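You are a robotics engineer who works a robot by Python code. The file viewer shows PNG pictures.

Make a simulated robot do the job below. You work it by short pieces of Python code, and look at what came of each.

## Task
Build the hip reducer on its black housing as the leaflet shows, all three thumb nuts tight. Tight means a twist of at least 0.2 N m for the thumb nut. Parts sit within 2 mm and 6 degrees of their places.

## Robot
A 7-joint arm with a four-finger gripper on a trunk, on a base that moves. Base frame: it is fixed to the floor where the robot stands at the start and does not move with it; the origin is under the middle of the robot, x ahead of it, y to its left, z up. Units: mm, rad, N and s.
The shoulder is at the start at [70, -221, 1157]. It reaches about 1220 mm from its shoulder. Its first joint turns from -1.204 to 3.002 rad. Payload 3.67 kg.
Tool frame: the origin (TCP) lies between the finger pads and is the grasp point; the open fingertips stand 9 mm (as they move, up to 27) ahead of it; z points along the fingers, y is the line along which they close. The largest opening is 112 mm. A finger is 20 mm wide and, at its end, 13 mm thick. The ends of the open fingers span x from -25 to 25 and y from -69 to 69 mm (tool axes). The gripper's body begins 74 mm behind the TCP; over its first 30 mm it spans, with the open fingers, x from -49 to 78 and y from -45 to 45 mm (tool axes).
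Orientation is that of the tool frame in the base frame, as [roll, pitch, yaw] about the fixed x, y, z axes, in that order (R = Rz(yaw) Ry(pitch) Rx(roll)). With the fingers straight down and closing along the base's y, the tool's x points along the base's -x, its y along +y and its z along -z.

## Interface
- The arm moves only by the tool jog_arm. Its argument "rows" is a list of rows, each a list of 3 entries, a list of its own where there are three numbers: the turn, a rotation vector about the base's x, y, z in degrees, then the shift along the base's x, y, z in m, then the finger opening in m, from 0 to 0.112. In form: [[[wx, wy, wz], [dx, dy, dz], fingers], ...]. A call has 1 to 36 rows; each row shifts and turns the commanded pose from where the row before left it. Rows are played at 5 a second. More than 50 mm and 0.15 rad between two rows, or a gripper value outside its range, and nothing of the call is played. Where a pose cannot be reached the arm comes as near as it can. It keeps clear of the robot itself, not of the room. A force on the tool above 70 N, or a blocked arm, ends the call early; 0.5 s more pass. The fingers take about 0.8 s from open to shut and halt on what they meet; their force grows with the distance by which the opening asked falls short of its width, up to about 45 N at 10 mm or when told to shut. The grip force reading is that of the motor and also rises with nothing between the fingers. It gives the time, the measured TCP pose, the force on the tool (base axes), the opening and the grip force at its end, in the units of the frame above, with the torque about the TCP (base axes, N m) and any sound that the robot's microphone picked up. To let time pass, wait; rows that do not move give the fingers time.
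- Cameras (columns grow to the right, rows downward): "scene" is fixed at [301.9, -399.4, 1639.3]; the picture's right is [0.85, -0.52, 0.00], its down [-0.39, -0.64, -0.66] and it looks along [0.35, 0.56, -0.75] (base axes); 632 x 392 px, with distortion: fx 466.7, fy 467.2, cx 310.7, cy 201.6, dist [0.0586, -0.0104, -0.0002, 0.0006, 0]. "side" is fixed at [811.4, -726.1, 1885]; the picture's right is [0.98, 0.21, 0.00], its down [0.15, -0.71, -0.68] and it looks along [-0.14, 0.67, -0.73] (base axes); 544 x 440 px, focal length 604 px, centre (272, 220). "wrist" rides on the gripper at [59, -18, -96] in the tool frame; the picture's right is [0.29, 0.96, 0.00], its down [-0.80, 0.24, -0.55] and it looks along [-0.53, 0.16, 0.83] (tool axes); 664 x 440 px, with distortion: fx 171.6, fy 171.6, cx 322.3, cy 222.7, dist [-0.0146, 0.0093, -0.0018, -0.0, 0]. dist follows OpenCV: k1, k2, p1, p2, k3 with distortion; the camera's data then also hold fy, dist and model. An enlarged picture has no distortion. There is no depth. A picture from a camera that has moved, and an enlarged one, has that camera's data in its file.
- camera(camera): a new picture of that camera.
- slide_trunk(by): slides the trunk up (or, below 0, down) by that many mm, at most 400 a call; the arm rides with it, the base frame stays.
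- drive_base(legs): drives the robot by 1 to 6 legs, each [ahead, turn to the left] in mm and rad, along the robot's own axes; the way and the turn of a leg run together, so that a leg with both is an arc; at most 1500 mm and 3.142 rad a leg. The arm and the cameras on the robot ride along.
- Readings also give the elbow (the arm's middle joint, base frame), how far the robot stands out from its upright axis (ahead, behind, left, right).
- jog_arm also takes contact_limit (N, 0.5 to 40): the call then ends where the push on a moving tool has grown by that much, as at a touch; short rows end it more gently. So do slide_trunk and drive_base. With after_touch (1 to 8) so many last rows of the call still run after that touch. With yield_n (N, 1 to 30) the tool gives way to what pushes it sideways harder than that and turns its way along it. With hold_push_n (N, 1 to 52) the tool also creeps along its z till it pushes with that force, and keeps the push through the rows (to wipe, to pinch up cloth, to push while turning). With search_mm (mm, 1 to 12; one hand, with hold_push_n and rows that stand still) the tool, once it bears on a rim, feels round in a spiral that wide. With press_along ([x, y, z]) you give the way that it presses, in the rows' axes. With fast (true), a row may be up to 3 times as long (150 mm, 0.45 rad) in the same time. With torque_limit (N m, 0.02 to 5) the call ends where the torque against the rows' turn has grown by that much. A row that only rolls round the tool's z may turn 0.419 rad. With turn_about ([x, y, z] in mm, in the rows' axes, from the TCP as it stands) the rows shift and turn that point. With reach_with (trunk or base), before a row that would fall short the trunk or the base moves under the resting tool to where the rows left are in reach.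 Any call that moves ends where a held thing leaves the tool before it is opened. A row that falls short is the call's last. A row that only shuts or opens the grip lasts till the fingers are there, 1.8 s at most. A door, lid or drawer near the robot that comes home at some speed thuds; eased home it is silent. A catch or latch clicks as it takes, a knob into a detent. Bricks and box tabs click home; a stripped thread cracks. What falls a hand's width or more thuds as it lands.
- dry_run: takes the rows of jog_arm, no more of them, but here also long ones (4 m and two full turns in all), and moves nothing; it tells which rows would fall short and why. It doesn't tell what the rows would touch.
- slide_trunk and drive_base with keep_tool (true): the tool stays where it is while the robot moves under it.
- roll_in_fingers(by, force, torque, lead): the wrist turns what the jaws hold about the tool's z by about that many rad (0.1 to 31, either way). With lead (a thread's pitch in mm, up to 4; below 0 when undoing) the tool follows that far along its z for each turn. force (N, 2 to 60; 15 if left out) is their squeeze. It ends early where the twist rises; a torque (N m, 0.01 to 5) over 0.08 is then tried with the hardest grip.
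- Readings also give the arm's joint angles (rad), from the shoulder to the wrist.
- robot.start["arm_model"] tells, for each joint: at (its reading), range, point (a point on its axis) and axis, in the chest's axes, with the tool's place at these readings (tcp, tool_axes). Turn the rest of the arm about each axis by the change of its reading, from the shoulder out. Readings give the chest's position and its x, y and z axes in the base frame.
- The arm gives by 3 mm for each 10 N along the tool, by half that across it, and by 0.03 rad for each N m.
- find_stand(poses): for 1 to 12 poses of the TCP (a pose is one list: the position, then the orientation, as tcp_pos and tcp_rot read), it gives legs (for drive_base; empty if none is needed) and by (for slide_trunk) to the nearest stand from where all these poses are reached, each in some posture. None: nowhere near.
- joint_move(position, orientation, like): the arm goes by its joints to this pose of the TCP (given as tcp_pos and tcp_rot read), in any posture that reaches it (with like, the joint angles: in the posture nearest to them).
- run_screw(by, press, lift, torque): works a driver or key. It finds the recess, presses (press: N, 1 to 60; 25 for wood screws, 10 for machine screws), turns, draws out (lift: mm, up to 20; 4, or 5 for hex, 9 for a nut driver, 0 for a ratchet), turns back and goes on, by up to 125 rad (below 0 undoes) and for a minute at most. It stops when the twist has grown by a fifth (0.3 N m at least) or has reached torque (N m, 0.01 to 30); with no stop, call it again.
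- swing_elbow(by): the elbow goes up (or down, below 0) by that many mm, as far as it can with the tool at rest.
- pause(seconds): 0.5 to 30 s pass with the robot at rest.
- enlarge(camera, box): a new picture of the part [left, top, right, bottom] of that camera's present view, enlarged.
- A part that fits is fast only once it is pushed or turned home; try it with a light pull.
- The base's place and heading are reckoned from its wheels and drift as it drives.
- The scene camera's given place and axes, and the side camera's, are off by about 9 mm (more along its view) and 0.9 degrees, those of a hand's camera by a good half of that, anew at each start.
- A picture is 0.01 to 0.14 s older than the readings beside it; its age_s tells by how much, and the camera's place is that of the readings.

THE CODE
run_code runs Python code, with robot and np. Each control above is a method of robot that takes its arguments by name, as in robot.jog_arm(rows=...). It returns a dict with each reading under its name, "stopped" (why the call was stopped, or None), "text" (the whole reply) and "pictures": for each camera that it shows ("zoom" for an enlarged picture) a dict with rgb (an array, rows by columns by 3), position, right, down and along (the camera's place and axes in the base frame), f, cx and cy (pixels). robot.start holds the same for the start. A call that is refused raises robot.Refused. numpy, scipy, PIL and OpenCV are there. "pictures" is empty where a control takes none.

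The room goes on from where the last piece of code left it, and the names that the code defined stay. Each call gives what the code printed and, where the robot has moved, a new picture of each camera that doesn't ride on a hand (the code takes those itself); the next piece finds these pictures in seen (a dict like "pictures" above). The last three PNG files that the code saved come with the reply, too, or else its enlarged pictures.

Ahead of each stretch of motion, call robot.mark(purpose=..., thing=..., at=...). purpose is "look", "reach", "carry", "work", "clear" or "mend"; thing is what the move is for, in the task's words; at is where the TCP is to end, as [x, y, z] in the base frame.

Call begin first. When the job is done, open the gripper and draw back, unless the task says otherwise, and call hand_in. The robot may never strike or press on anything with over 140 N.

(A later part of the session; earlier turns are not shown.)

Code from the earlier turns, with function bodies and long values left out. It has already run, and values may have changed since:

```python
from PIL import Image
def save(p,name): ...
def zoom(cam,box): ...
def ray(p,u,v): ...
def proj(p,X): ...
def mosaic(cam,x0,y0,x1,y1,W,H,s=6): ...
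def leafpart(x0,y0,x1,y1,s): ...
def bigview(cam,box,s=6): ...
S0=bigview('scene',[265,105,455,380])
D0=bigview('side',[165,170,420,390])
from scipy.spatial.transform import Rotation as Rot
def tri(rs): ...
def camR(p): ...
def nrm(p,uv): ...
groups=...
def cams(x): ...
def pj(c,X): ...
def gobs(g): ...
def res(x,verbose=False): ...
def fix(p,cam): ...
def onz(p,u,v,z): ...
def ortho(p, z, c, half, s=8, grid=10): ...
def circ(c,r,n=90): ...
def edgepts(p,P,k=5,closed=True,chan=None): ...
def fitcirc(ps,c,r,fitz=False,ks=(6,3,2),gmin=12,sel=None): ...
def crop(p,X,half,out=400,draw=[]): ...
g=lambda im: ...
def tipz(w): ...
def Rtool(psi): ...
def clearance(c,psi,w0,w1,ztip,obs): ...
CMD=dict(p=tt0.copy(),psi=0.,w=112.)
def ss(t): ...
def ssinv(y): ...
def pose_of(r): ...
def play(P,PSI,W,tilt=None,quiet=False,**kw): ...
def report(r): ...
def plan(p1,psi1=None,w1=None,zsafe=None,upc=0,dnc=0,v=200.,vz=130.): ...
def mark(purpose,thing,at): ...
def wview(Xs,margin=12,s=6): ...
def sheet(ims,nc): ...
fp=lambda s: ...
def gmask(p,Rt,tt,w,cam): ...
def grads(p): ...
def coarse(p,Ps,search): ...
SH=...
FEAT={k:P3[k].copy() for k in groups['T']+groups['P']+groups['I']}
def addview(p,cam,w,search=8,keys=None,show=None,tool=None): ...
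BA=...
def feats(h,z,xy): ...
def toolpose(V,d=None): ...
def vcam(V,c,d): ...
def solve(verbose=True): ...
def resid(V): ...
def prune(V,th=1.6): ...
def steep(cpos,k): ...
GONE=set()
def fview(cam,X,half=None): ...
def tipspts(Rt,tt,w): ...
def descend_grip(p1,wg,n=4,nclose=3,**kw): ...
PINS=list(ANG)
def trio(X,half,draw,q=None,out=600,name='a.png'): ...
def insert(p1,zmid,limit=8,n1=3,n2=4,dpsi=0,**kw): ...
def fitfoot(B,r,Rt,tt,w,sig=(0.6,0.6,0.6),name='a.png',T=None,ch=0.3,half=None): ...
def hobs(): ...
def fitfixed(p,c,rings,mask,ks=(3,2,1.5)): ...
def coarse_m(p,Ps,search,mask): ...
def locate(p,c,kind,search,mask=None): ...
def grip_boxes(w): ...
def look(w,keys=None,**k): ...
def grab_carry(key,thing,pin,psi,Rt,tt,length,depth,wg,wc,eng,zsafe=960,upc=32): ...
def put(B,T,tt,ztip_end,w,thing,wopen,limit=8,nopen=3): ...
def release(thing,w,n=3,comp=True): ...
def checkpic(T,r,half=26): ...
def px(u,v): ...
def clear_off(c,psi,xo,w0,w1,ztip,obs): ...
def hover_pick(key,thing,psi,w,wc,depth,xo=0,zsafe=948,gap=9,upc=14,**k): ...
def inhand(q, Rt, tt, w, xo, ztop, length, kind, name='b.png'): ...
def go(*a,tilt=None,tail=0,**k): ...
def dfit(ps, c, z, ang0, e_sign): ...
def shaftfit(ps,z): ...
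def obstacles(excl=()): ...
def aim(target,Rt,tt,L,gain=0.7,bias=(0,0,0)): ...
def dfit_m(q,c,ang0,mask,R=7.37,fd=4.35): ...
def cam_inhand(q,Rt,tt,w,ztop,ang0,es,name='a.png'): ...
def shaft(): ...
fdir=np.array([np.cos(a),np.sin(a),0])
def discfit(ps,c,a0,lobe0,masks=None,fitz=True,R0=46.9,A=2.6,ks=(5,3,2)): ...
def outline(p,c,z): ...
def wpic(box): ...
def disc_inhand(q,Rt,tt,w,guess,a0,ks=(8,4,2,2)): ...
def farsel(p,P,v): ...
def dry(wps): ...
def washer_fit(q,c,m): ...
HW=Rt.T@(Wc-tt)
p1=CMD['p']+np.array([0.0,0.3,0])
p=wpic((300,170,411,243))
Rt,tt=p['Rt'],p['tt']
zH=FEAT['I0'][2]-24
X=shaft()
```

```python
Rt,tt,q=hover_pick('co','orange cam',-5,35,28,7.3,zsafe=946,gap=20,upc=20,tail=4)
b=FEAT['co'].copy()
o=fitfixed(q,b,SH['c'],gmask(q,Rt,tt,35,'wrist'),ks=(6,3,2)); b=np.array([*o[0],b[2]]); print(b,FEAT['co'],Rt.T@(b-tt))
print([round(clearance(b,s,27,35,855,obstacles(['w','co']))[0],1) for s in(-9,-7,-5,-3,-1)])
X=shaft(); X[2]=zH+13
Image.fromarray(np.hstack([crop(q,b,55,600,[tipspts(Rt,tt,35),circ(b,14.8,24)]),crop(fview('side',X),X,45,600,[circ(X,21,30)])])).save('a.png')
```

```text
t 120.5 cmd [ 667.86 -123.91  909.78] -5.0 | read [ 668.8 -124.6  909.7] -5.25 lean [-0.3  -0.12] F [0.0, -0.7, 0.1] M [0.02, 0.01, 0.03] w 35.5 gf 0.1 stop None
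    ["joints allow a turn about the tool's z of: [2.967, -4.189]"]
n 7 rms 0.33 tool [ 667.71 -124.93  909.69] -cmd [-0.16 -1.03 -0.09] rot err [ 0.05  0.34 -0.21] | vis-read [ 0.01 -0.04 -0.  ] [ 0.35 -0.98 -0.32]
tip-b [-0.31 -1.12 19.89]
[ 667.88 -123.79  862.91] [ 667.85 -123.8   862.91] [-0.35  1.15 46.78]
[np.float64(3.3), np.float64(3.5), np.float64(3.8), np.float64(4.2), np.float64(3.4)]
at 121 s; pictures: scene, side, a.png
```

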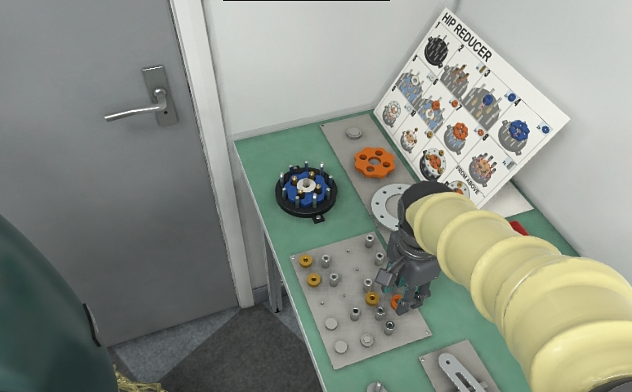

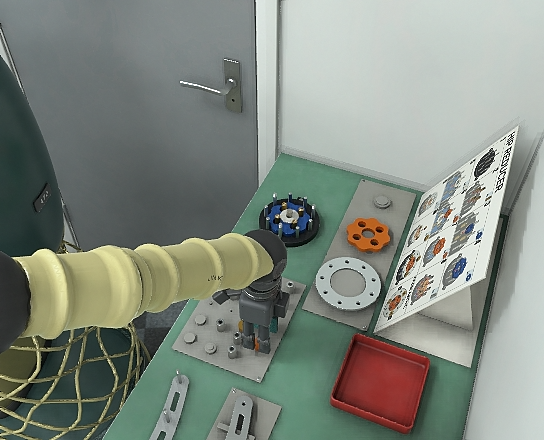

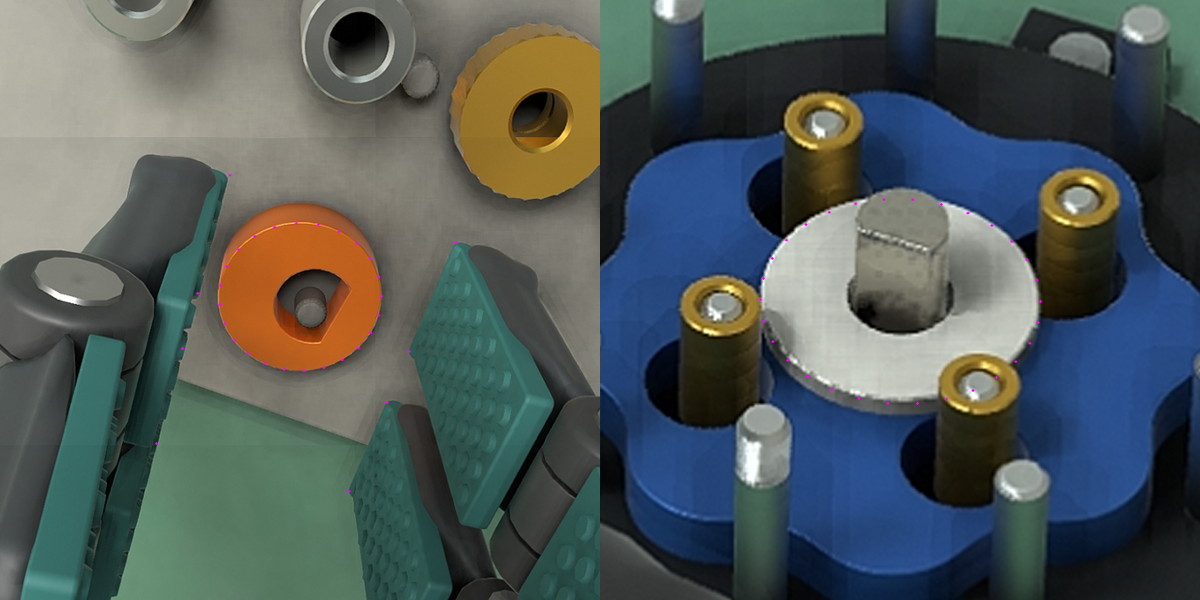

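```python
r=descend_grip(aim(b-(0,0,7.4),Rt,tt,(-0.2,0,tipz(28)),gain=0.45),17,n=6,nclose=4); GONE.add('co')
Rt,tt,q=look(r['width'],groups['r']+groups['n']); ztop=(Rt.T@(b-tt))[2]-0.6; print('ztop',ztop)
hole,fl=cam_inhand(q,Rt,tt,r['width'],ztop,75,-1,'b.png')
if abs(r['width']-28)<1.2:
    psi=CMD['psi']+(BA['h'][2]+360-fl); dest=shaft()-Rtool(psi)@(hole+(0,0,10)); print(psi)
    mark('carry','orange cam',dest-(0,0,7))
    r=go(CMD['p']+(0,0,13),v=25)
    p=wpic((290,165,400,290)); Rt,tt=p['Rt'],p['tt']
    hole2,fl2=cam_inhand(p,Rt,tt,r['width'],ztop,fl,-1)
```

```text
t 123.3 cmd [ 667.91 -123.33  882.45] -5.0 | read [ 667.8 -123.8  884.6] -5.19 lean [-0.16  0.16] F [-1.0, 2.1, 0.4] M [-0.01, 0.02, -0.02] w 28.1 gf 43.2 stop None
    ['mean force: [0.39, 0.91, 0.67]', "joints allow a turn about the tool's z of: [3.142, -4.189]"]
n 5 rms 0.35 tool [ 667.26 -123.88  884.08] -cmd [-0.65 -0.55  1.64] rot err [ 0.08  0.37 -0.18] | vis-read [-0.04  0.07 -0.07] [0.3  0.12 0.48]
ztop 20.566280627679355
cam centre in tool [-0.22 -0.04 20.56] hole [-0.78  2.83 20.56] flat 74.99 ecc 2.93 73.9
179.4177077750461
t 124.4 cmd [ 667.91 -123.33  895.45] -5.0 | read [ 666.3 -124.4  896.8] -5.19 lean [-0.16  0.16] F [-0.1, -0.1, 0.1] M [0.01, -0.02, 0.03] w 28.1 gf 42.9 stop None
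    ["joints allow a turn about the tool's z of: [2.967, -4.189]"]
cam centre in tool [-0.18 -0.04 20.57] hole [-0.75  2.81 20.57] flat 75.24 ecc 2.9 73.5
at 124 s; pictures: scene, side, b.png, a.png
```

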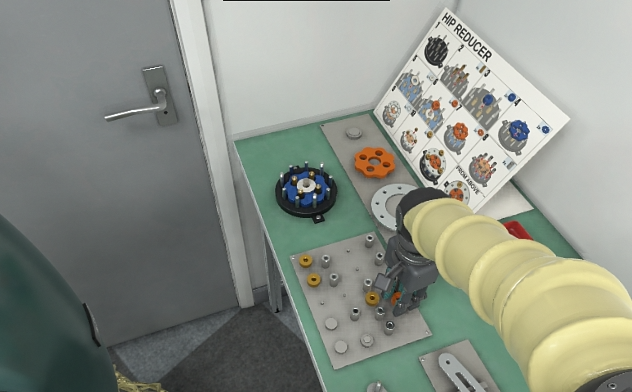

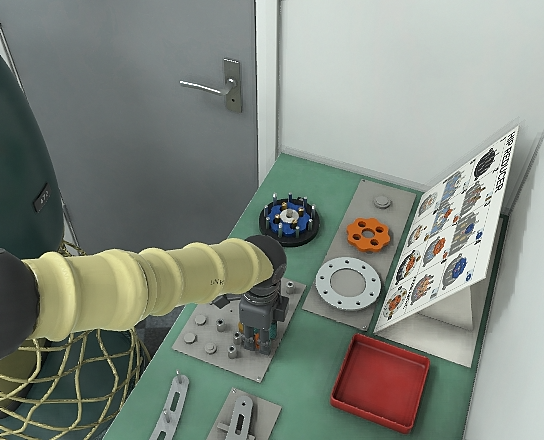

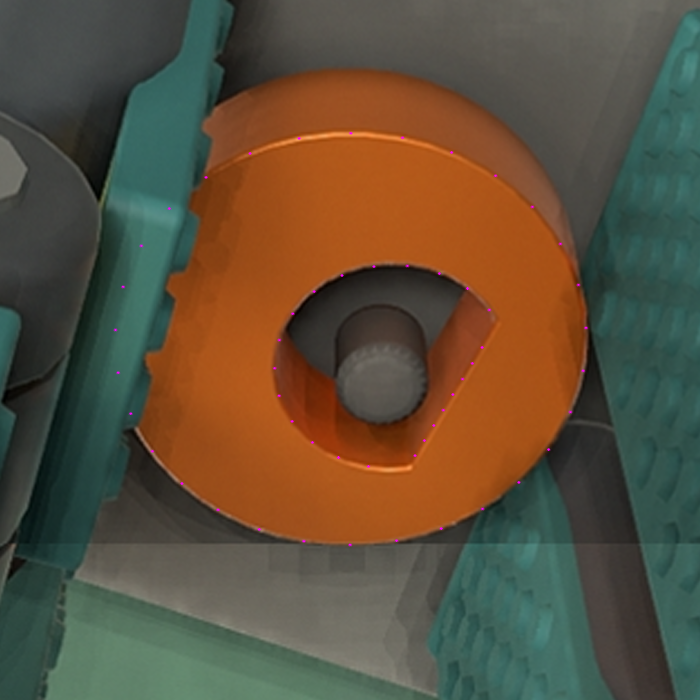

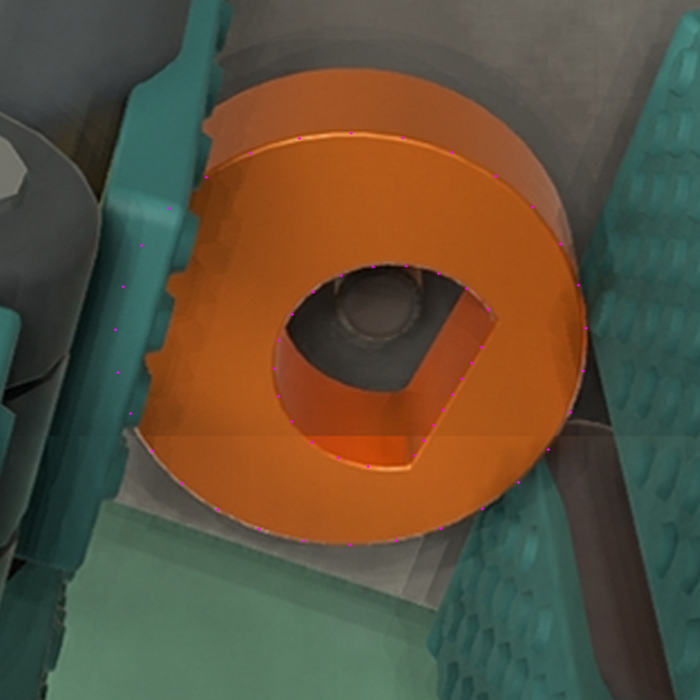

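```python
def trap(t,T,ramp):
    t=np.clip(t,0,T); ramp=min(ramp,T/2); v=1/(T-ramp)
    f=lambda x:v*(x/2-ramp/(2*np.pi)*np.sin(np.pi*x/ramp))
    return np.where(t<ramp,f(t),np.where(t>T-ramp,1-f(T-t),v*(t-ramp/2)))
def plan(p1,psi1=None,w1=None,zsafe=None,upc=0,dnc=0,v=200.,vz=130.):
    p0=CMD['p'];s0=CMD['psi'];w0=CMD['w']; p1=np.array(p1,float)
    psi1=s0 if psi1 is None else psi1; w1=w0 if w1 is None else w1
    if zsafe is None:
        T=max(1.5*np.linalg.norm(p1-p0)/v,1.5*abs(psi1-s0)/42,0.4); n=int(np.ceil(T/0.2)); u=ss(np.arange(1,n+1)/n)
        return p0+u[:,None]*(p1-p0),s0+u*(psi1-s0),w0+u*(w1-w0)
    du=zsafe-p0[2]; dd=zsafe-p1[2]; ramp=0.7
    Tu=max(0.6,1.5*abs(du)/vz); Td=max(0.6,1.5*abs(dd)/vz); Ta=max(2*ramp,np.linalg.norm((p1-p0)[:2])/v+ramp,abs(psi1-s0)/41+ramp)
    ta=Tu*ssinv(upc/du) if du>0 else 0; td=max(ta+Ta-(Td*ssinv(1-dnc/dd) if dd>0 else Td),Tu*0.8)
    T=max(td+Td,ta+Ta,Tu); n=int(np.ceil(T/0.2)); t=np.arange(1,n+1)/n*T
    u=trap(t-ta,Ta,ramp); P=p0+u[:,None]*(p1-p0); P[:,2]=p0[2]+du*ss(t/Tu)-dd*ss((t-td)/Td)
    return P,s0+u*(psi1-s0),w0+u*(w1-w0)
psi=179.4; dest=shaft()-Rtool(psi)@(hole2+(0,0,10))
P,S,W=plan(dest+(0,0,7.5),psi,zsafe=946,upc=20,dnc=10,vz=90); print(len(P))
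r=go(dest+(0,0,3.5),psi,zsafe=946,upc=20,dnc=10,tail=4,vz=90)
if not r['stopped']:
    Rt,tt,q=look(r['width'],PINS)
    hole,fl=cam_inhand(q,Rt,tt,r['width'],ztop,-100.6,-1,'b.png'); B=tt+Rt@(hole+(0,0,10)); print(B-shaft())
    cc=tt+Rt@np.array([-0.2,0,ztop])
    ps=trio(B,26,[circ(cc,14.78,30),circ(cc-(0,0,10),14.78,30),circ(shaft(),7,20)],q)
```

```text
30
t 131.1 cmd [659.69 208.11 928.49] 179.4 | read [659.9 206.8 930.5] 179.08 lean [0.18 0.26] F [0.0, -0.6, -0.8] M [0.0, -0.01, 0.0] w 28.1 gf 43.0 stop None
    ["joints allow a turn about the tool's z of: [5.061, -1.222]"]
n 5 rms 0.54 tool [659.4  206.62 929.33] -cmd [-0.29 -1.49  0.84] rot err [ 0.28 -0.14 -0.4 ] | vis-read [-0.04  0.07 -0.02] [ 0.24 -0.58  0.05]
cam centre in tool [-0.41 -0.07 20.57] hole [-1.11  3.01 20.55] flat -100.47 ecc 3.15 -103.9
[-0.58 -1.56  4.35]
at 131 s; pictures: scene, side, b.png, a.png
```

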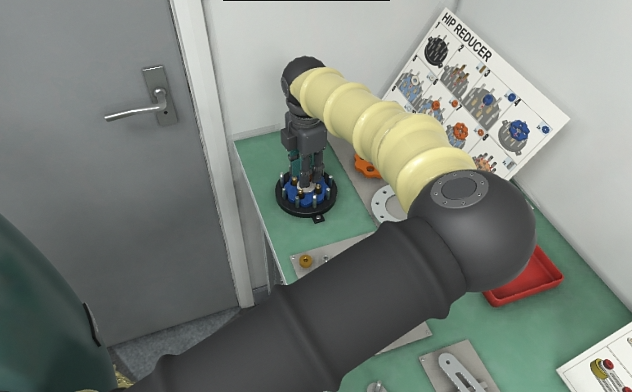

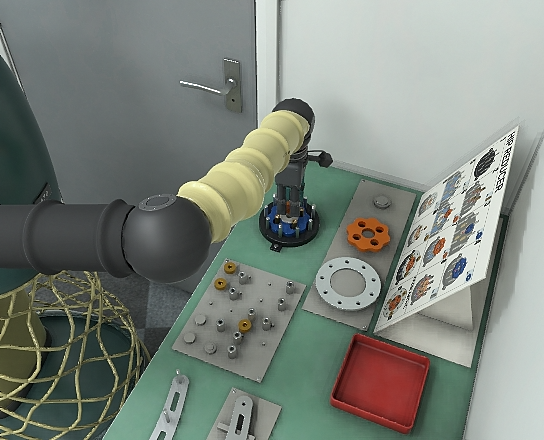

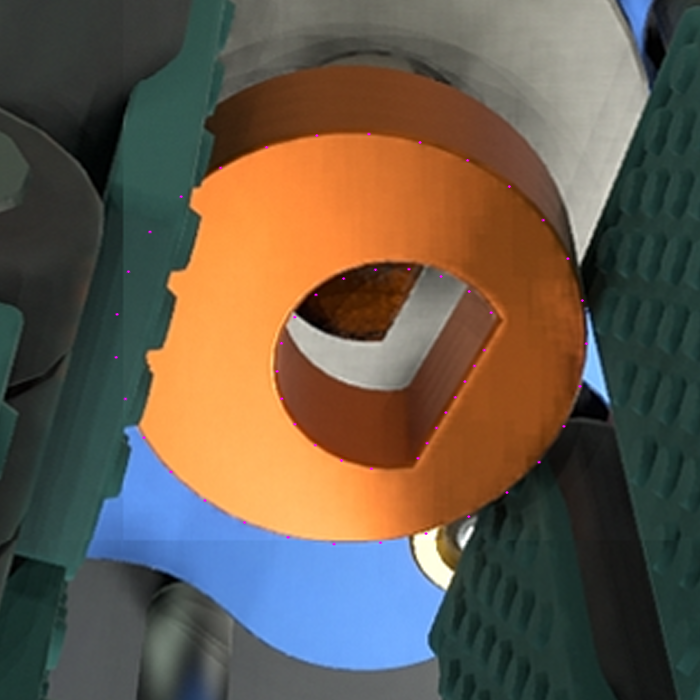

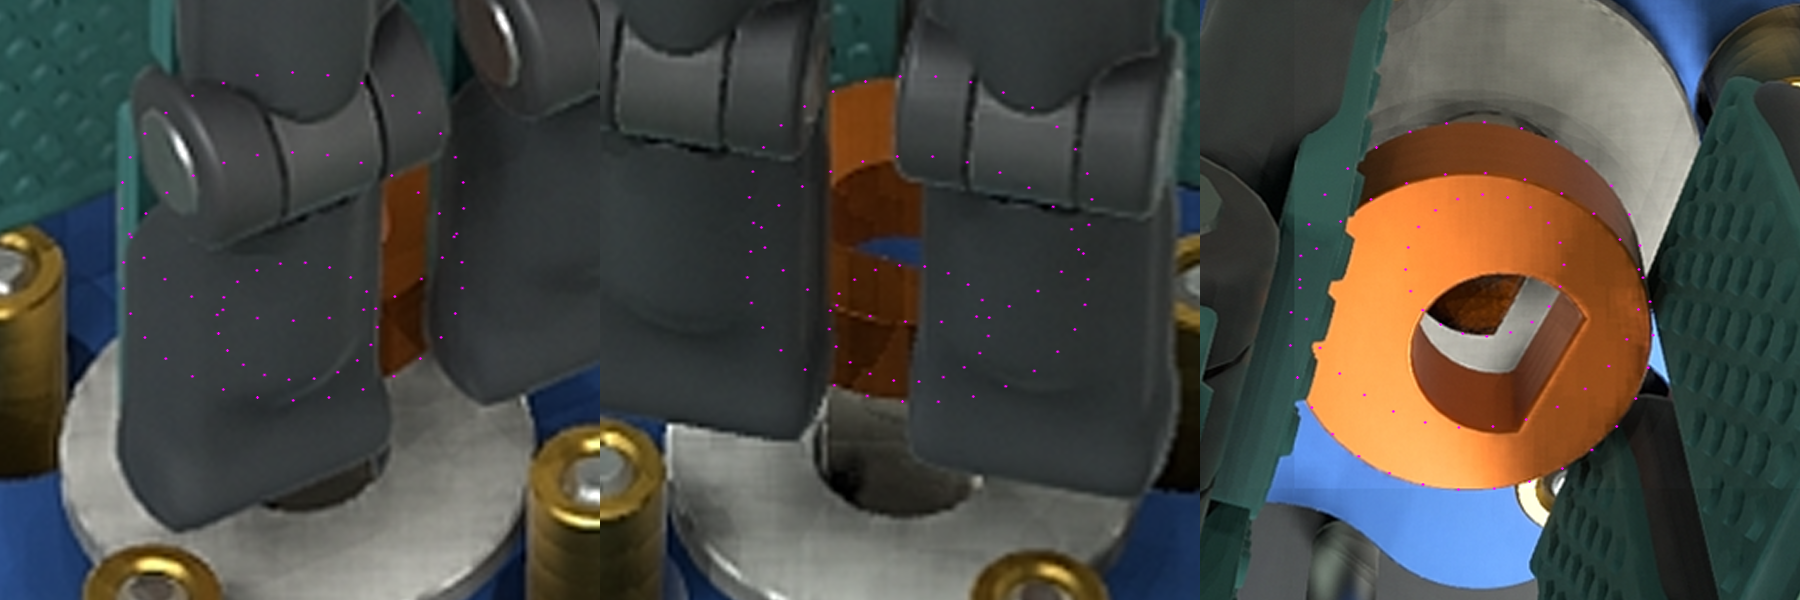

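```python
def trim(err,thr=0.25,rev=0.35):
    # command that removes a small error, allowing for the arm's overshoot
    e=np.asarray(err,float)[:2]; n=np.linalg.norm(e)
    return np.zeros(2) if n<thr else -e*max(0.25,(n-rev)/n)
B=tt+Rt@(hole2+(0,0,10)); d=trim(B-shaft()); p1=CMD['p']+np.r_[d,-(B[2]-shaft()[2]-1.3)]
r=go(p1,v=9)
Rt,tt,q=look(r['width'],PINS); B=tt+Rt@(hole2+(0,0,10)); e=B-shaft(); print(e)
if np.hypot(*e[:2])<0.9:
    p1=CMD['p']+np.r_[trim(e,0.35),FEAT['I0'][2]+2.2-(tt[2]-tipz(28))]
    r=insert(p1,CMD['p'][2]-0.6,5,n1=1,n2=4)
    Rt,tt,q=look(r['width'],PINS); B=tt+Rt@(hole2+(0,0,10)); print(B-shaft(),'tips',tt[2]-tipz(28))
Image.fromarray(crop(q,tt+Rt@hole2,20,600,[])).save('a.png')
```

```text
t 131.9 cmd [659.86 209.14 925.46] 179.4 | read [659.  208.2 927. ] 179.08 lean [0.18 0.26] F [0.2, -0.5, -0.1] M [0.0, 0.02, -0.01] w 28.1 gf 42.8 stop None
    ["joints allow a turn about the tool's z of: [5.061, -1.222]"]
n 5 rms 0.46 tool [659.34 208.08 926.67] -cmd [-0.52 -1.06  1.21] rot err [ 0.2  -0.14 -0.38] | vis-read [-0.03  0.06 -0.04] [-0.52 -0.03 -0.25]
[-0.32  0.03  1.71]
t 133.2 cmd [659.86 209.14 915.94] 179.4 | read [658.7 207.4 916.8] 179.08 lean [0.18 0.2 ] F [0.3, -1.0, -0.2] M [-0.01, -0.02, 0.02] w 28.1 gf 43.4 stop None
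    ["joints allow a turn about the tool's z of: [5.061, -1.396]"]
n 5 rms 0.52 tool [659.59 208.54 917.82] -cmd [-0.26 -0.6   1.88] rot err [ 0.28 -0.17 -0.41] | vis-read [-0.05  0.07 -0.01] [-0.2  -0.7   0.36]
[-0.07  0.48 -7.1 ] tips 890.925910313634
at 133 s; pictures: scene, side, a.png
```

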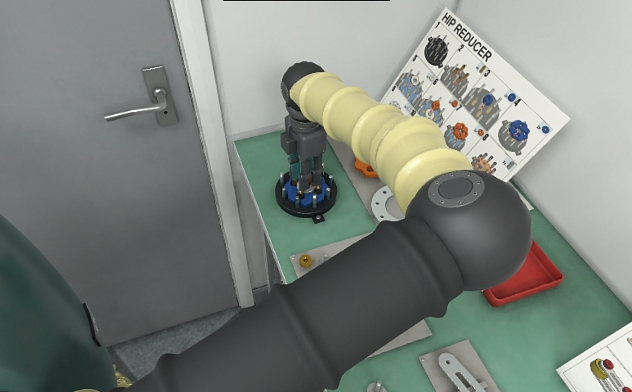

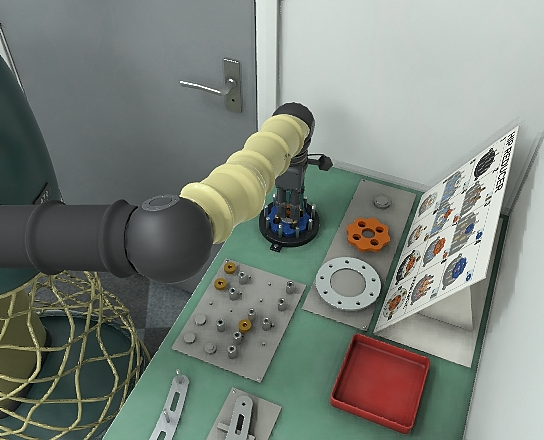

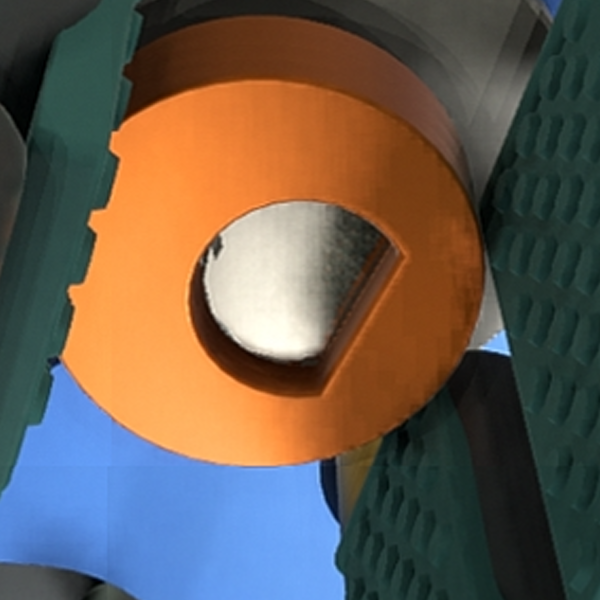

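```python
mark('clear','orange cam',CMD['p'])
r=play([CMD['p']]*2,[CMD['psi']]*2,[31,36])
cc=shaft()-3*fdir; cc[2]=zH+23; checkpic(cc,14.8,30)
```

```text
t 134.4 cmd [659.86 209.14 915.94] 179.4 | read [659.4 209.8 917.2] 179.03 lean [-0.23 -0.26] F [0.3, 0.1, -0.1] M [0.0, 0.0, 0.03] w 35.6 gf 0.1 stop None
    ['mean force: [0.24, -0.34, -0.02]', "joints allow a turn about the tool's z of: [5.061, -1.396]"]
at 134 s; pictures: scene, side, a.png
```

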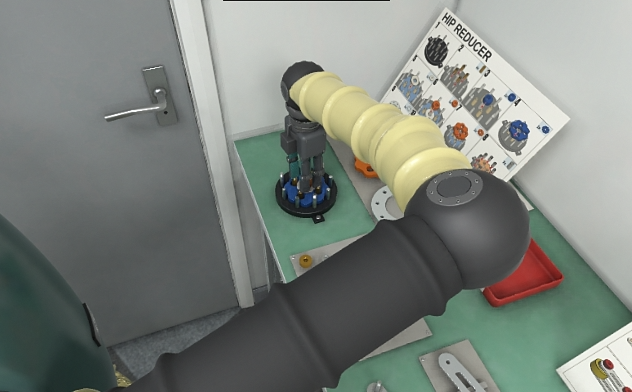

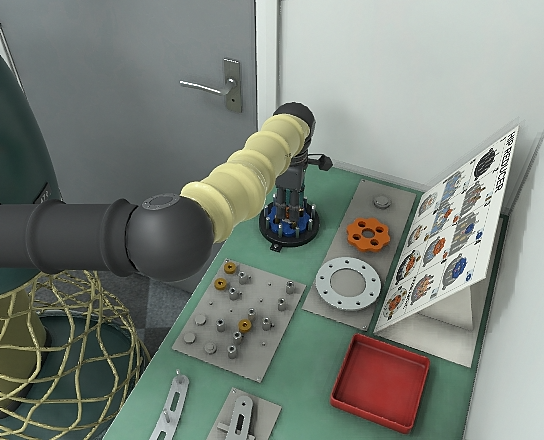

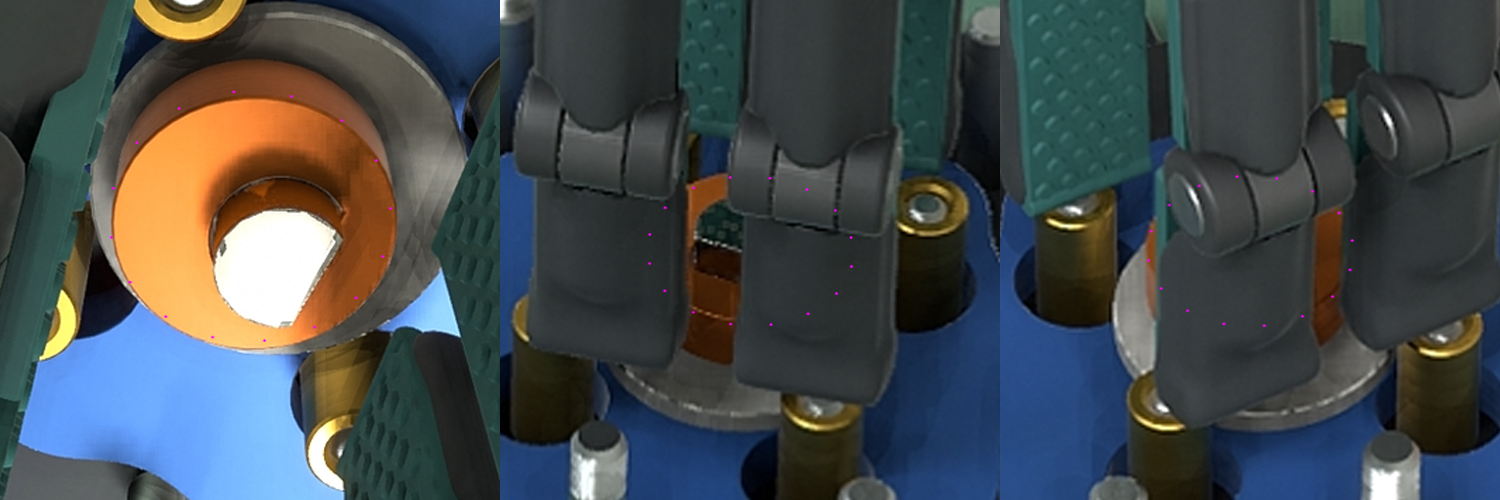

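```python
Sf,Df=fix(S0,'scene'),fix(D0,'side'); v,_=discfit([Sf,Df],FEAT['do'],34.4,0); D=v[:3].copy(); print(v)
psiD=BA['h'][2]+180+0.25; XO=-12.55; wD=99
b=D-Rtool(psiD)[:,0]*XO
mark('reach','orange disc',b+(0,0,tipz(wD)-11))
r=go(b+(0,0,8+tipz(wD)),psiD,108,zsafe=948,upc=24,dnc=25,tail=4)
q=wpic((170,110,500,340)); Rt,tt=q['Rt'],q['tt']
v,C,i1,i2=disc_inhand(q,Rt,tt,r['width'],Rt.T@(D-tt),34.4,ks=(12,6,3,2)); print('tool-cmd',tt-CMD['p'],np.degrees(Rot.from_matrix(Rt@Rtool(CMD['psi']).T).as_rotvec()))
Image.fromarray(np.hstack([crop(q,D,80,600,[c[::2] for c in C]+[tipspts(Rt,tt,r['width'])]),crop(fview('side',cc),cc,45,600,[circ(cc,14.8,24)])])).save('a.png')
```

```text
[840.38 196.69 871.43  34.43  29.01   9.43  15.3 ]
t 139.5 cmd [838.13 184.34 894.36] 79.66 | read [837.  183.1 894.9] 79.39 lean [-0.18 -0.14] F [-0.6, 0.0, -0.2] M [0.01, 0.02, 0.01] w 107.1 gf 0.0 stop None
    ["joints allow a turn about the tool's z of: [3.84, -2.618]"]
disc [840.78 196.76 871.43  34.33  28.9    9.41  15.27] in tool [-14.    -0.67  23.79] scaled [-14.28  -0.6   24.23]
tool-cmd [-0.5  -1.12  0.93] [-0.22  0.22 -0.29]
at 139 s; pictures: scene, side, a.png
```

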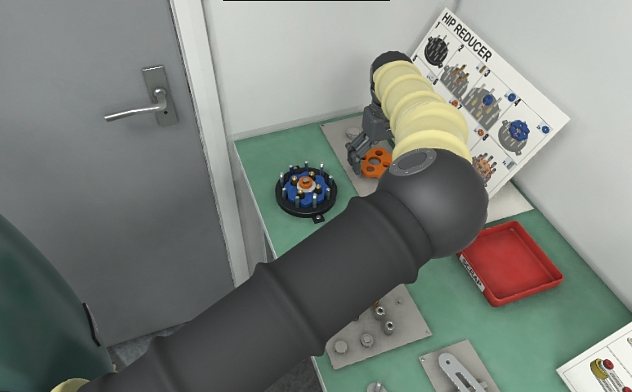

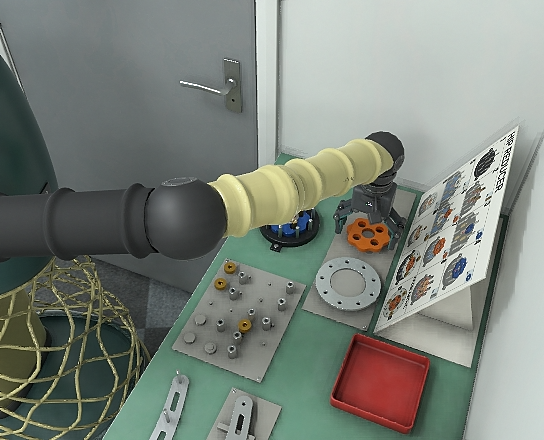

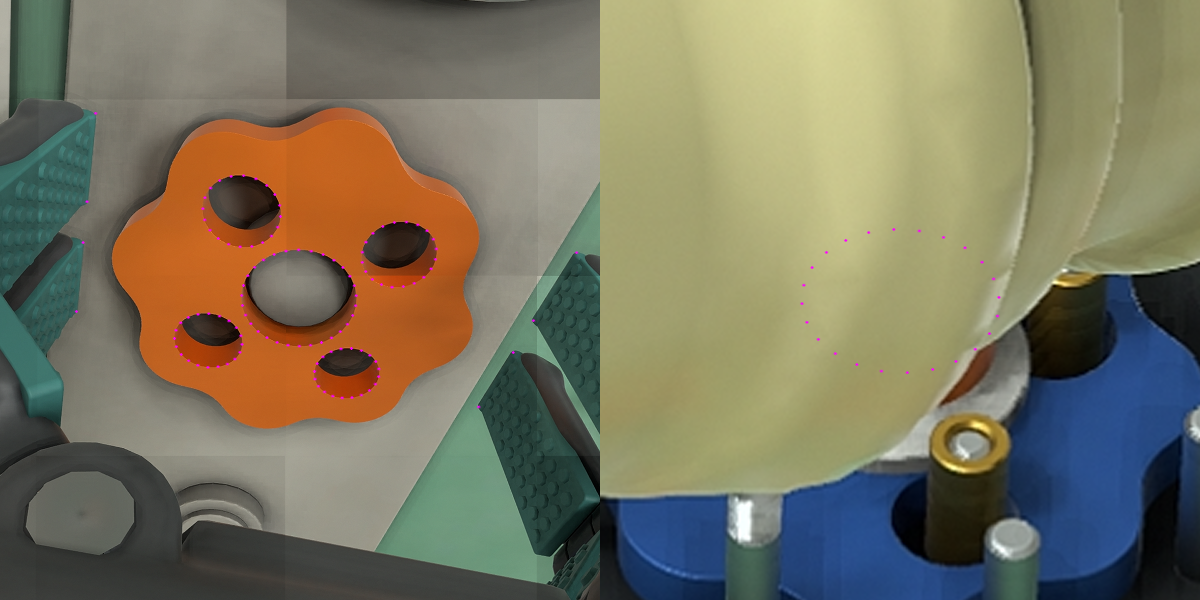

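```python
e=-(Rt@np.array([i2[0]-XO,i2[1],0]))
p1=CMD['p']+np.r_[trim(e,0.2,0.3),-(i2[2]-(tipz(wD)-11))]
r=go(p1,None,104,v=35)
q=wpic((170,130,500,350)); Rt,tt=q['Rt'],q['tt']
v,C,i1,i2=disc_inhand(q,Rt,tt,r['width'],(XO,0,4),34.4)
if abs(i2[0]-XO)<0.55:
    r=play([p1]*3,[CMD['psi']]*3,[98,92,87])
    q=wpic((170,130,500,350)); Rt,tt=q['Rt'],q['tt']
    v,C,i1,i2=disc_inhand(q,Rt,tt,r['width'],i2,34.4)
Image.fromarray(crop(q,D,80,700,[c[::2] for c in C]+[tipspts(Rt,tt,r['width'])])).save('a.png')
```

```text
t 141.0 cmd [838.89 185.67 874.06] 79.66 | read [838.9 184.2 875.3] 79.39 lean [-0.23 -0.13] F [-0.8, 0.2, -1.1] M [-0.02, -0.02, -0.04] w 104.5 gf 0.2 stop None
    ["joints allow a turn about the tool's z of: [3.84, -2.618]"]
disc [841.65 195.9  870.74  34.29  29.16   9.52  15.41] in tool [-12.51   0.14   4.  ] scaled [-12.05   0.02   3.39]
t 141.9 cmd [838.89 185.67 874.06] 79.66 | read [839.3 184.1 875.3] 79.39 lean [-0.37 -0.22] F [-0.2, 0.7, 1.2] M [0.05, 0.08, 0.05] w 98.8 gf 42.2 stop None
    ['mean force: [-0.33, 0.33, 0.64]', "joints allow a turn about the tool's z of: [3.84, -2.618]"]
disc [840.62 196.12 871.11  34.48  29.02   9.46  15.35] in tool [-12.08   0.01   3.39] scaled [-12.04  -0.01   3.32]
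at 142 s; pictures: scene, side, a.png
```

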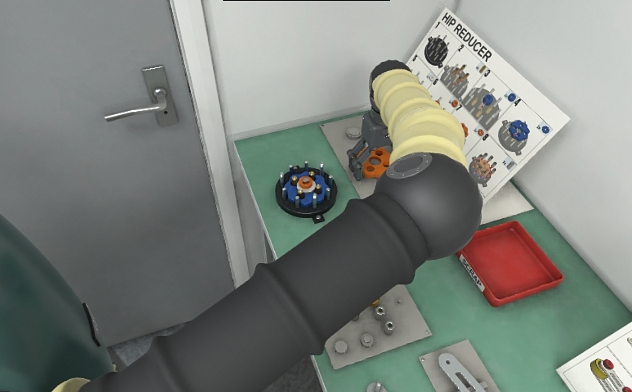

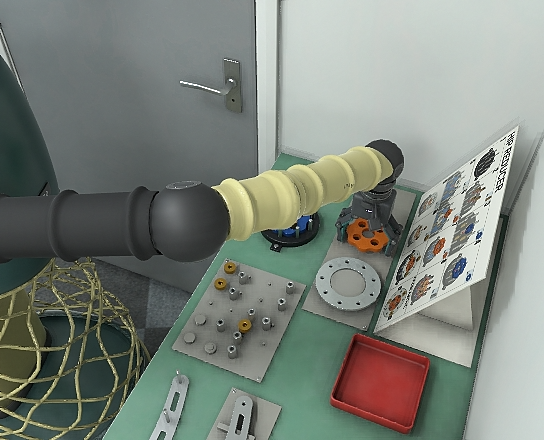

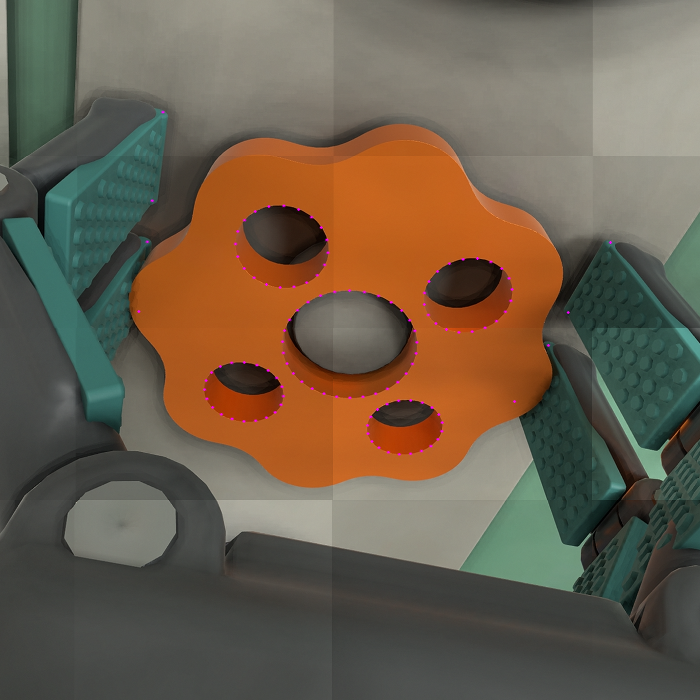

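```python
HD=i2.copy(); aD=v[3]-np.degrees(np.arctan2(-Rt[1,0],-Rt[0,0])); print('hole angle minus tool yaw',aD)
cc=shaft()-3*fdir; cc[2]=zH+23
psi=BA['h'][2]+135-aD+0.25; dest=cc-Rtool(psi)@HD
mark('carry','orange disc',dest)
hov=dest+(0.1,0.3,0); hov[2]=FEAT['P1'][2]+2+17
r=go(hov,psi,zsafe=938,upc=15,dnc=16,tail=4,vz=90,v=130)
if not r['stopped']:
    Rt,tt,q=look(r['width'],['T1','P1','P8'],box=(170,90,500,350))
    v,C,i1,i2=disc_inhand(q,Rt,tt,r['width'],HD,34.4); cc=shaft()-3*fdir; print('disc-cam',v[:2]-cc[:2])
    print('pins in tool',Rt.T@(FEAT['P2']-tt),Rt.T@(FEAT['P7']-tt))
    ps=[fview(c,v[:3]) for c in('scene','side')]
    dr=[c[::2] for c in C]+[circ(FEAT[k],4,10) for k in groups['P']+groups['T']]+[circ(FEAT[k],6,12) for k in groups['I']]
    Image.fromarray(np.hstack([crop(q,v[:3],80,700,dr),crop(ps[1],v[:3],75,700,dr)])).save('a.png')
```

```text
hole angle minus tool yaw -44.93961948067411
t 145.6 cmd [657.43 196.82 915.03] 79.6 | read [656.5 195.3 915.9] 79.39 lean [-0.37 -0.22] F [0.5, 0.6, -1.1] M [0.01, 0.02, 0.03] w 98.8 gf 41.9 stop None
    ["joints allow a turn about the tool's z of: [3.316, -2.967]"]
n 3 rms 0.38 tool [656.88 194.77 916.12] -cmd [-0.55 -2.06  1.09] rot err [-0.12  0.32 -0.31] | vis-read [ 0.02  0.03 -0.15] [-0.55  0.13 -0.95]
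disc [659.09 206.55 912.76  34.37  28.96   9.44  15.35] in tool [-12.    -0.     3.32] scaled [-12.11   0.03   3.47]
disc-cam [-0.44 -1.81]
pins in tool [ -1.48 -54.36  19.79] [-1.25 53.95 20.35]
at 146 s; pictures: scene, side, a.png
```

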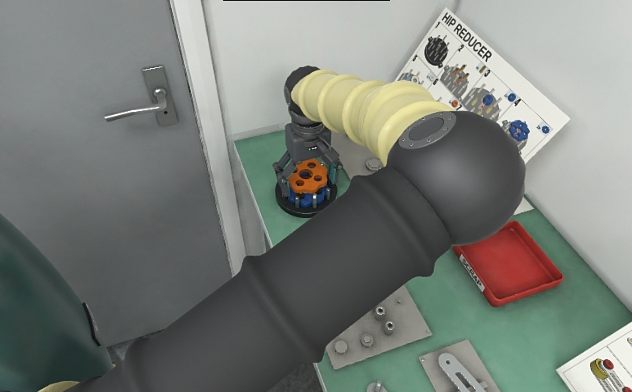

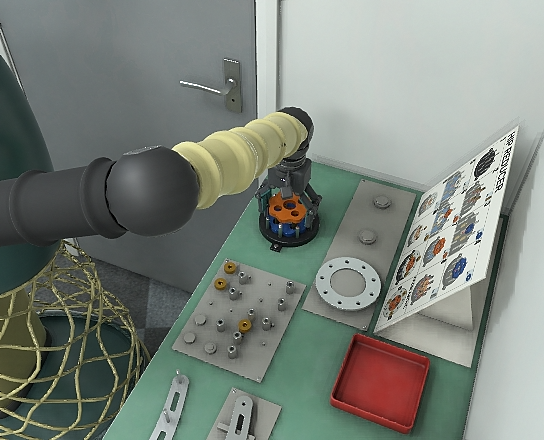

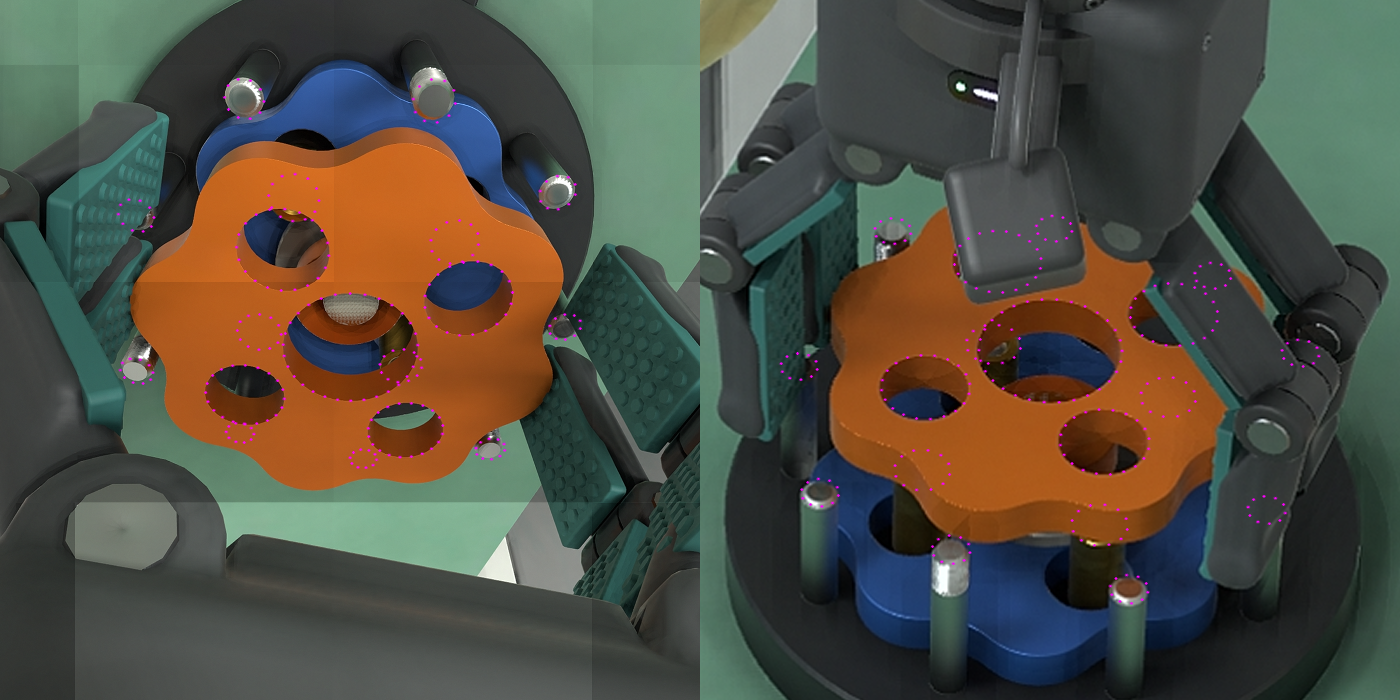

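```python
e=v[:3]-cc; zb=v[2]-10
p1=CMD['p']+np.r_[trim(e,0.2,0.45),FEAT['I0'][2]+1.8-zb]
r=insert(p1,CMD['p'][2]-1.5,5,n1=3,n2=3)
Rt,tt,q=look(r['width'],['T1','P1','P8'],box=(170,90,500,350))
v,C,i1,i2=disc_inhand(q,Rt,tt,r['width'],HD,34.4); cc=shaft()-3*fdir; e=v[:3]-cc; zb=v[2]-10; print('disc-cam',e[:2],zb)
print('pins in tool',Rt.T@(FEAT['P2']-tt),Rt.T@(FEAT['P7']-tt))
if not r['stopped'] and np.hypot(*e[:2])<0.8:
    p1=CMD['p']+np.r_[trim(e,0.4),FEAT['I0'][2]-11+0.8-zb]
    r=insert(p1,CMD['p'][2]-1,5,n1=1,n2=4)
    Rt,tt,q=look(r['width'],['T1','P1','P8'],box=(170,90,500,350))
    v,C,i1,i2=disc_inhand(q,Rt,tt,r['width'],HD,34.4); print('disc-cam',v[:2]-cc[:2],'above seat',v[2]-10-(FEAT['I0'][2]-11))
Image.fromarray(np.hstack([crop(q,v[:3],80,700,[]),crop(fview('side',v[:3]),v[:3],75,700,[])])).save('a.png')
```

```text
t 147.2 cmd [657.76 198.19 902.1 ] 79.6 | read [656.5 196.6 902.6] 79.39 lean [-0.39 -0.34] F [-0.4, 0.2, -1.5] M [-0.02, 0.01, 0.0] w 98.8 gf 42.2 stop None
    ["joints allow a turn about the tool's z of: [3.316, -2.967]"]
n 3 rms 0.21 tool [656.88 196.53 902.98] -cmd [-0.88 -1.66  0.88] rot err [-0.23  0.38 -0.26] | vis-read [-0.03 -0.   -0.  ] [ 0.19 -0.43  0.84]
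disc [659.08 208.32 899.59  34.4   28.96   9.44  15.33] in tool [-12.    -0.     3.32] scaled [-12.13   0.03   3.49]
disc-cam [-0.44 -0.06] 889.5931251512984
pins in tool [  0.32 -54.61   6.63] [ 0.46 53.7   7.26]
t 148.7 cmd [657.87 198.21 890.31] 79.6 | read [657.2 196.8 892.5] 79.39 lean [-0.37 -0.22] F [-0.8, -0.7, 0.1] M [0.01, 0.0, 0.03] w 98.8 gf 41.9 stop None
    ["joints allow a turn about the tool's z of: [3.316, -3.142]"]
n 3 rms 0.37 tool [657.12 196.11 891.68] -cmd [-0.74 -2.1   1.36] rot err [-0.17  0.3  -0.23] | vis-read [-0.03 -0.02 -0.13] [-0.69 -0.92 -0.01]
disc [659.32 207.89 888.31  34.46  28.96   9.44  15.35] in tool [-12.    -0.     3.32] scaled [-12.11   0.03   3.47]
disc-cam [-0.2  -0.48] above seat 1.302284036796891
at 149 s; pictures: scene, side, a.png
```

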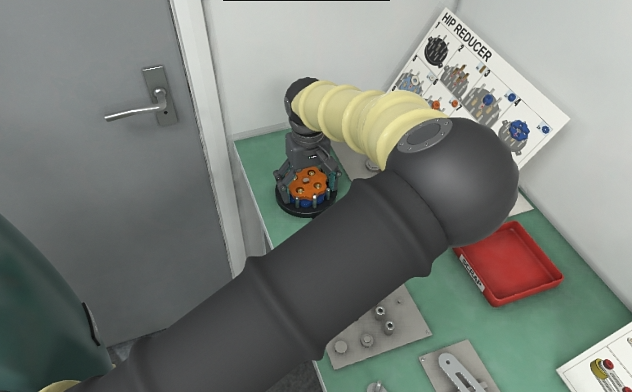

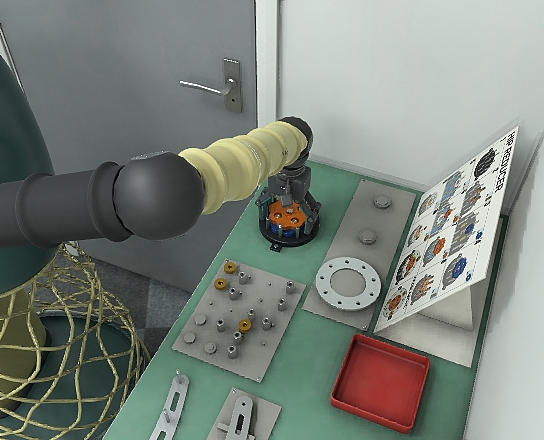

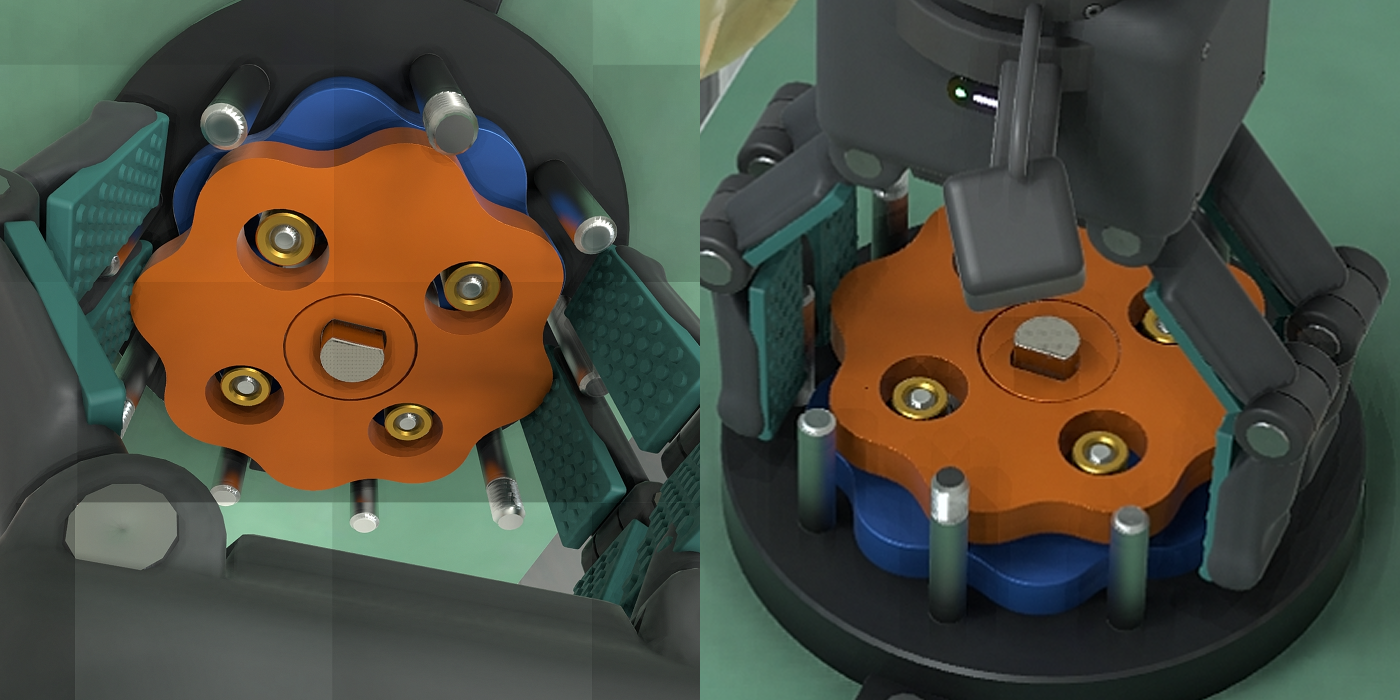

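```python
mark('clear','orange disc',CMD['p']+(0,0,-1))
p1=CMD['p']+(0.1,0.1,-0.8)
r=play([p1]*3,[CMD['psi']]*3,[94,101,105]); GONE.add('do')
OUT=['T1','P1','P2','T2','P4','P5','T3','P7','P8']
psis=np.arange(-40,181,10); print('  ',psis)
def hobs2(excl):
    o={k:np.array([*FEAT[k],4.]) for k in OUT if k!=excl}; o.update({k+'r':np.array([*FEAT[k][:2],890.3,7.8]) for k in OUT if k!=excl}); o['shaft']=np.array([*shaft(),7]); return o
for k in OUT: print(k,np.array([clear_off(FEAT[k],s,15,15,22,890.3,hobs2(k))[0] for s in psis]).round().astype(int))
for k in groups['r']: print(k,np.array([min(20,clear_off(FEAT[k],s,15,15,23,871,obstacles([k]))[0]) for s in psis]).round().astype(int))
```

```text
t 149.7 cmd [657.97 198.31 889.51] 79.6 | read [656.6 196.3 890.8] 79.39 lean [-0.14 -0.26] F [-0.1, 0.4, 0.5] M [0.0, 0.02, -0.01] w 104.5 gf 0.1 stop None
    ['mean force: [0.06, -0.37, 0.45]', "joints allow a turn about the tool's z of: [3.316, -2.967]"]
   [-40 -30 -20 -10   0  10  20  30  40  50  60  70  80  90 100 110 120 130 140 150 160 170 180]
T1 [-3 -8 -8 -8 -6 -1 -7 -8 -8 -7 -3  1  4  1 -3 -8 -8 -8 -6 -1 -7 -8 -8]
P1 [ 6  5  4  1 -3 -8 -8 -8 -6 -1 -7 -8 -8 -7 -3  1  4  1 -3 -8 -8 -8 -6]
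P2 [ 6  4  4  5  6  5  4  1 -3 -8 -8 -8 -6 -1 -7 -8 -8 -7 -3  1  4  1 -3]
T2 [-3  1  4  5  6  4  4  5  6  5  4  1 -3 -8 -8 -8 -6 -1 -7 -8 -8 -7 -3]
P4 [-7 -8 -8 -7 -3  1  4  5  6  4  4  5  6  5  4  1 -3 -8 -8 -8 -6 -1 -7]
P5 [-8 -8 -6 -1 -7 -8 -8 -7 -3  1  4  5  6  4  4  5  6  5  4  1 -3 -8 -8]
T3 [ 4  1 -3 -8 -8 -8 -6 -1 -7 -8 -8 -7 -3  1  4  5  6  4  4  5  6  5  4]
P7 [-8 -7 -3  1  4  1 -3 -8 -8 -8 -6 -1 -7 -8 -8 -7 -3  1  4  5  6  4  4]
P8 [-6 -1 -7 -8 -8 -7 -3  1  4  1 -3 -8 -8 -8 -6 -1 -7 -8 -8 -7 -3  1  4]
r1 [ 8 12 13 14 13 12 12 15 18 20 20 20 20 20 20 20 18 14 12 12 13 14 13]
r2 [12 12 13 14 13 11  7  3 -3 -8 -4 -2  1 -3 -5 -8 -2  3  8 12 13 14 11]
r3 [ 7 10 12 12 11 10 11 13 17 20 20 20 20 20 20 20 16 13 10 10 12 12 11]
r4 [10 10 12 10 11  9  5  1 -5 -8 -6 -4  0 -4 -7 -8 -3  2  7 10 12 12 11]
r5 [-8 -4 -3 -8 -8 -8 -7 -3  1  3  4  4  3  2  4  8 12 15 17 16 13 10 11]
r6 [17 19 19 17 15 12  8  3  1  3  4  4  3  2 -2 -6 -8 -8 -8 -4 -3 -8 -8]
r7 [-4  0 -4 -6 -8 -4  1  6 10 11 12 11 10 11 13 16 20 20 20 20 20 20 20]
r8 [-6 -2 -2 -1 -1 -1 -2  0  4  7 10 11 10  7  2 -3 -8 -6 -4 -2 -4 -6 -8]
r9 [ 1 -2 -2 -1 -1 -1 -2 -5 -8 -8 -8 -8 -4 -2 -8 -8 -8 -8 -6 -2 -2 -1 -1]
at 150 s; pictures: scene, side
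```

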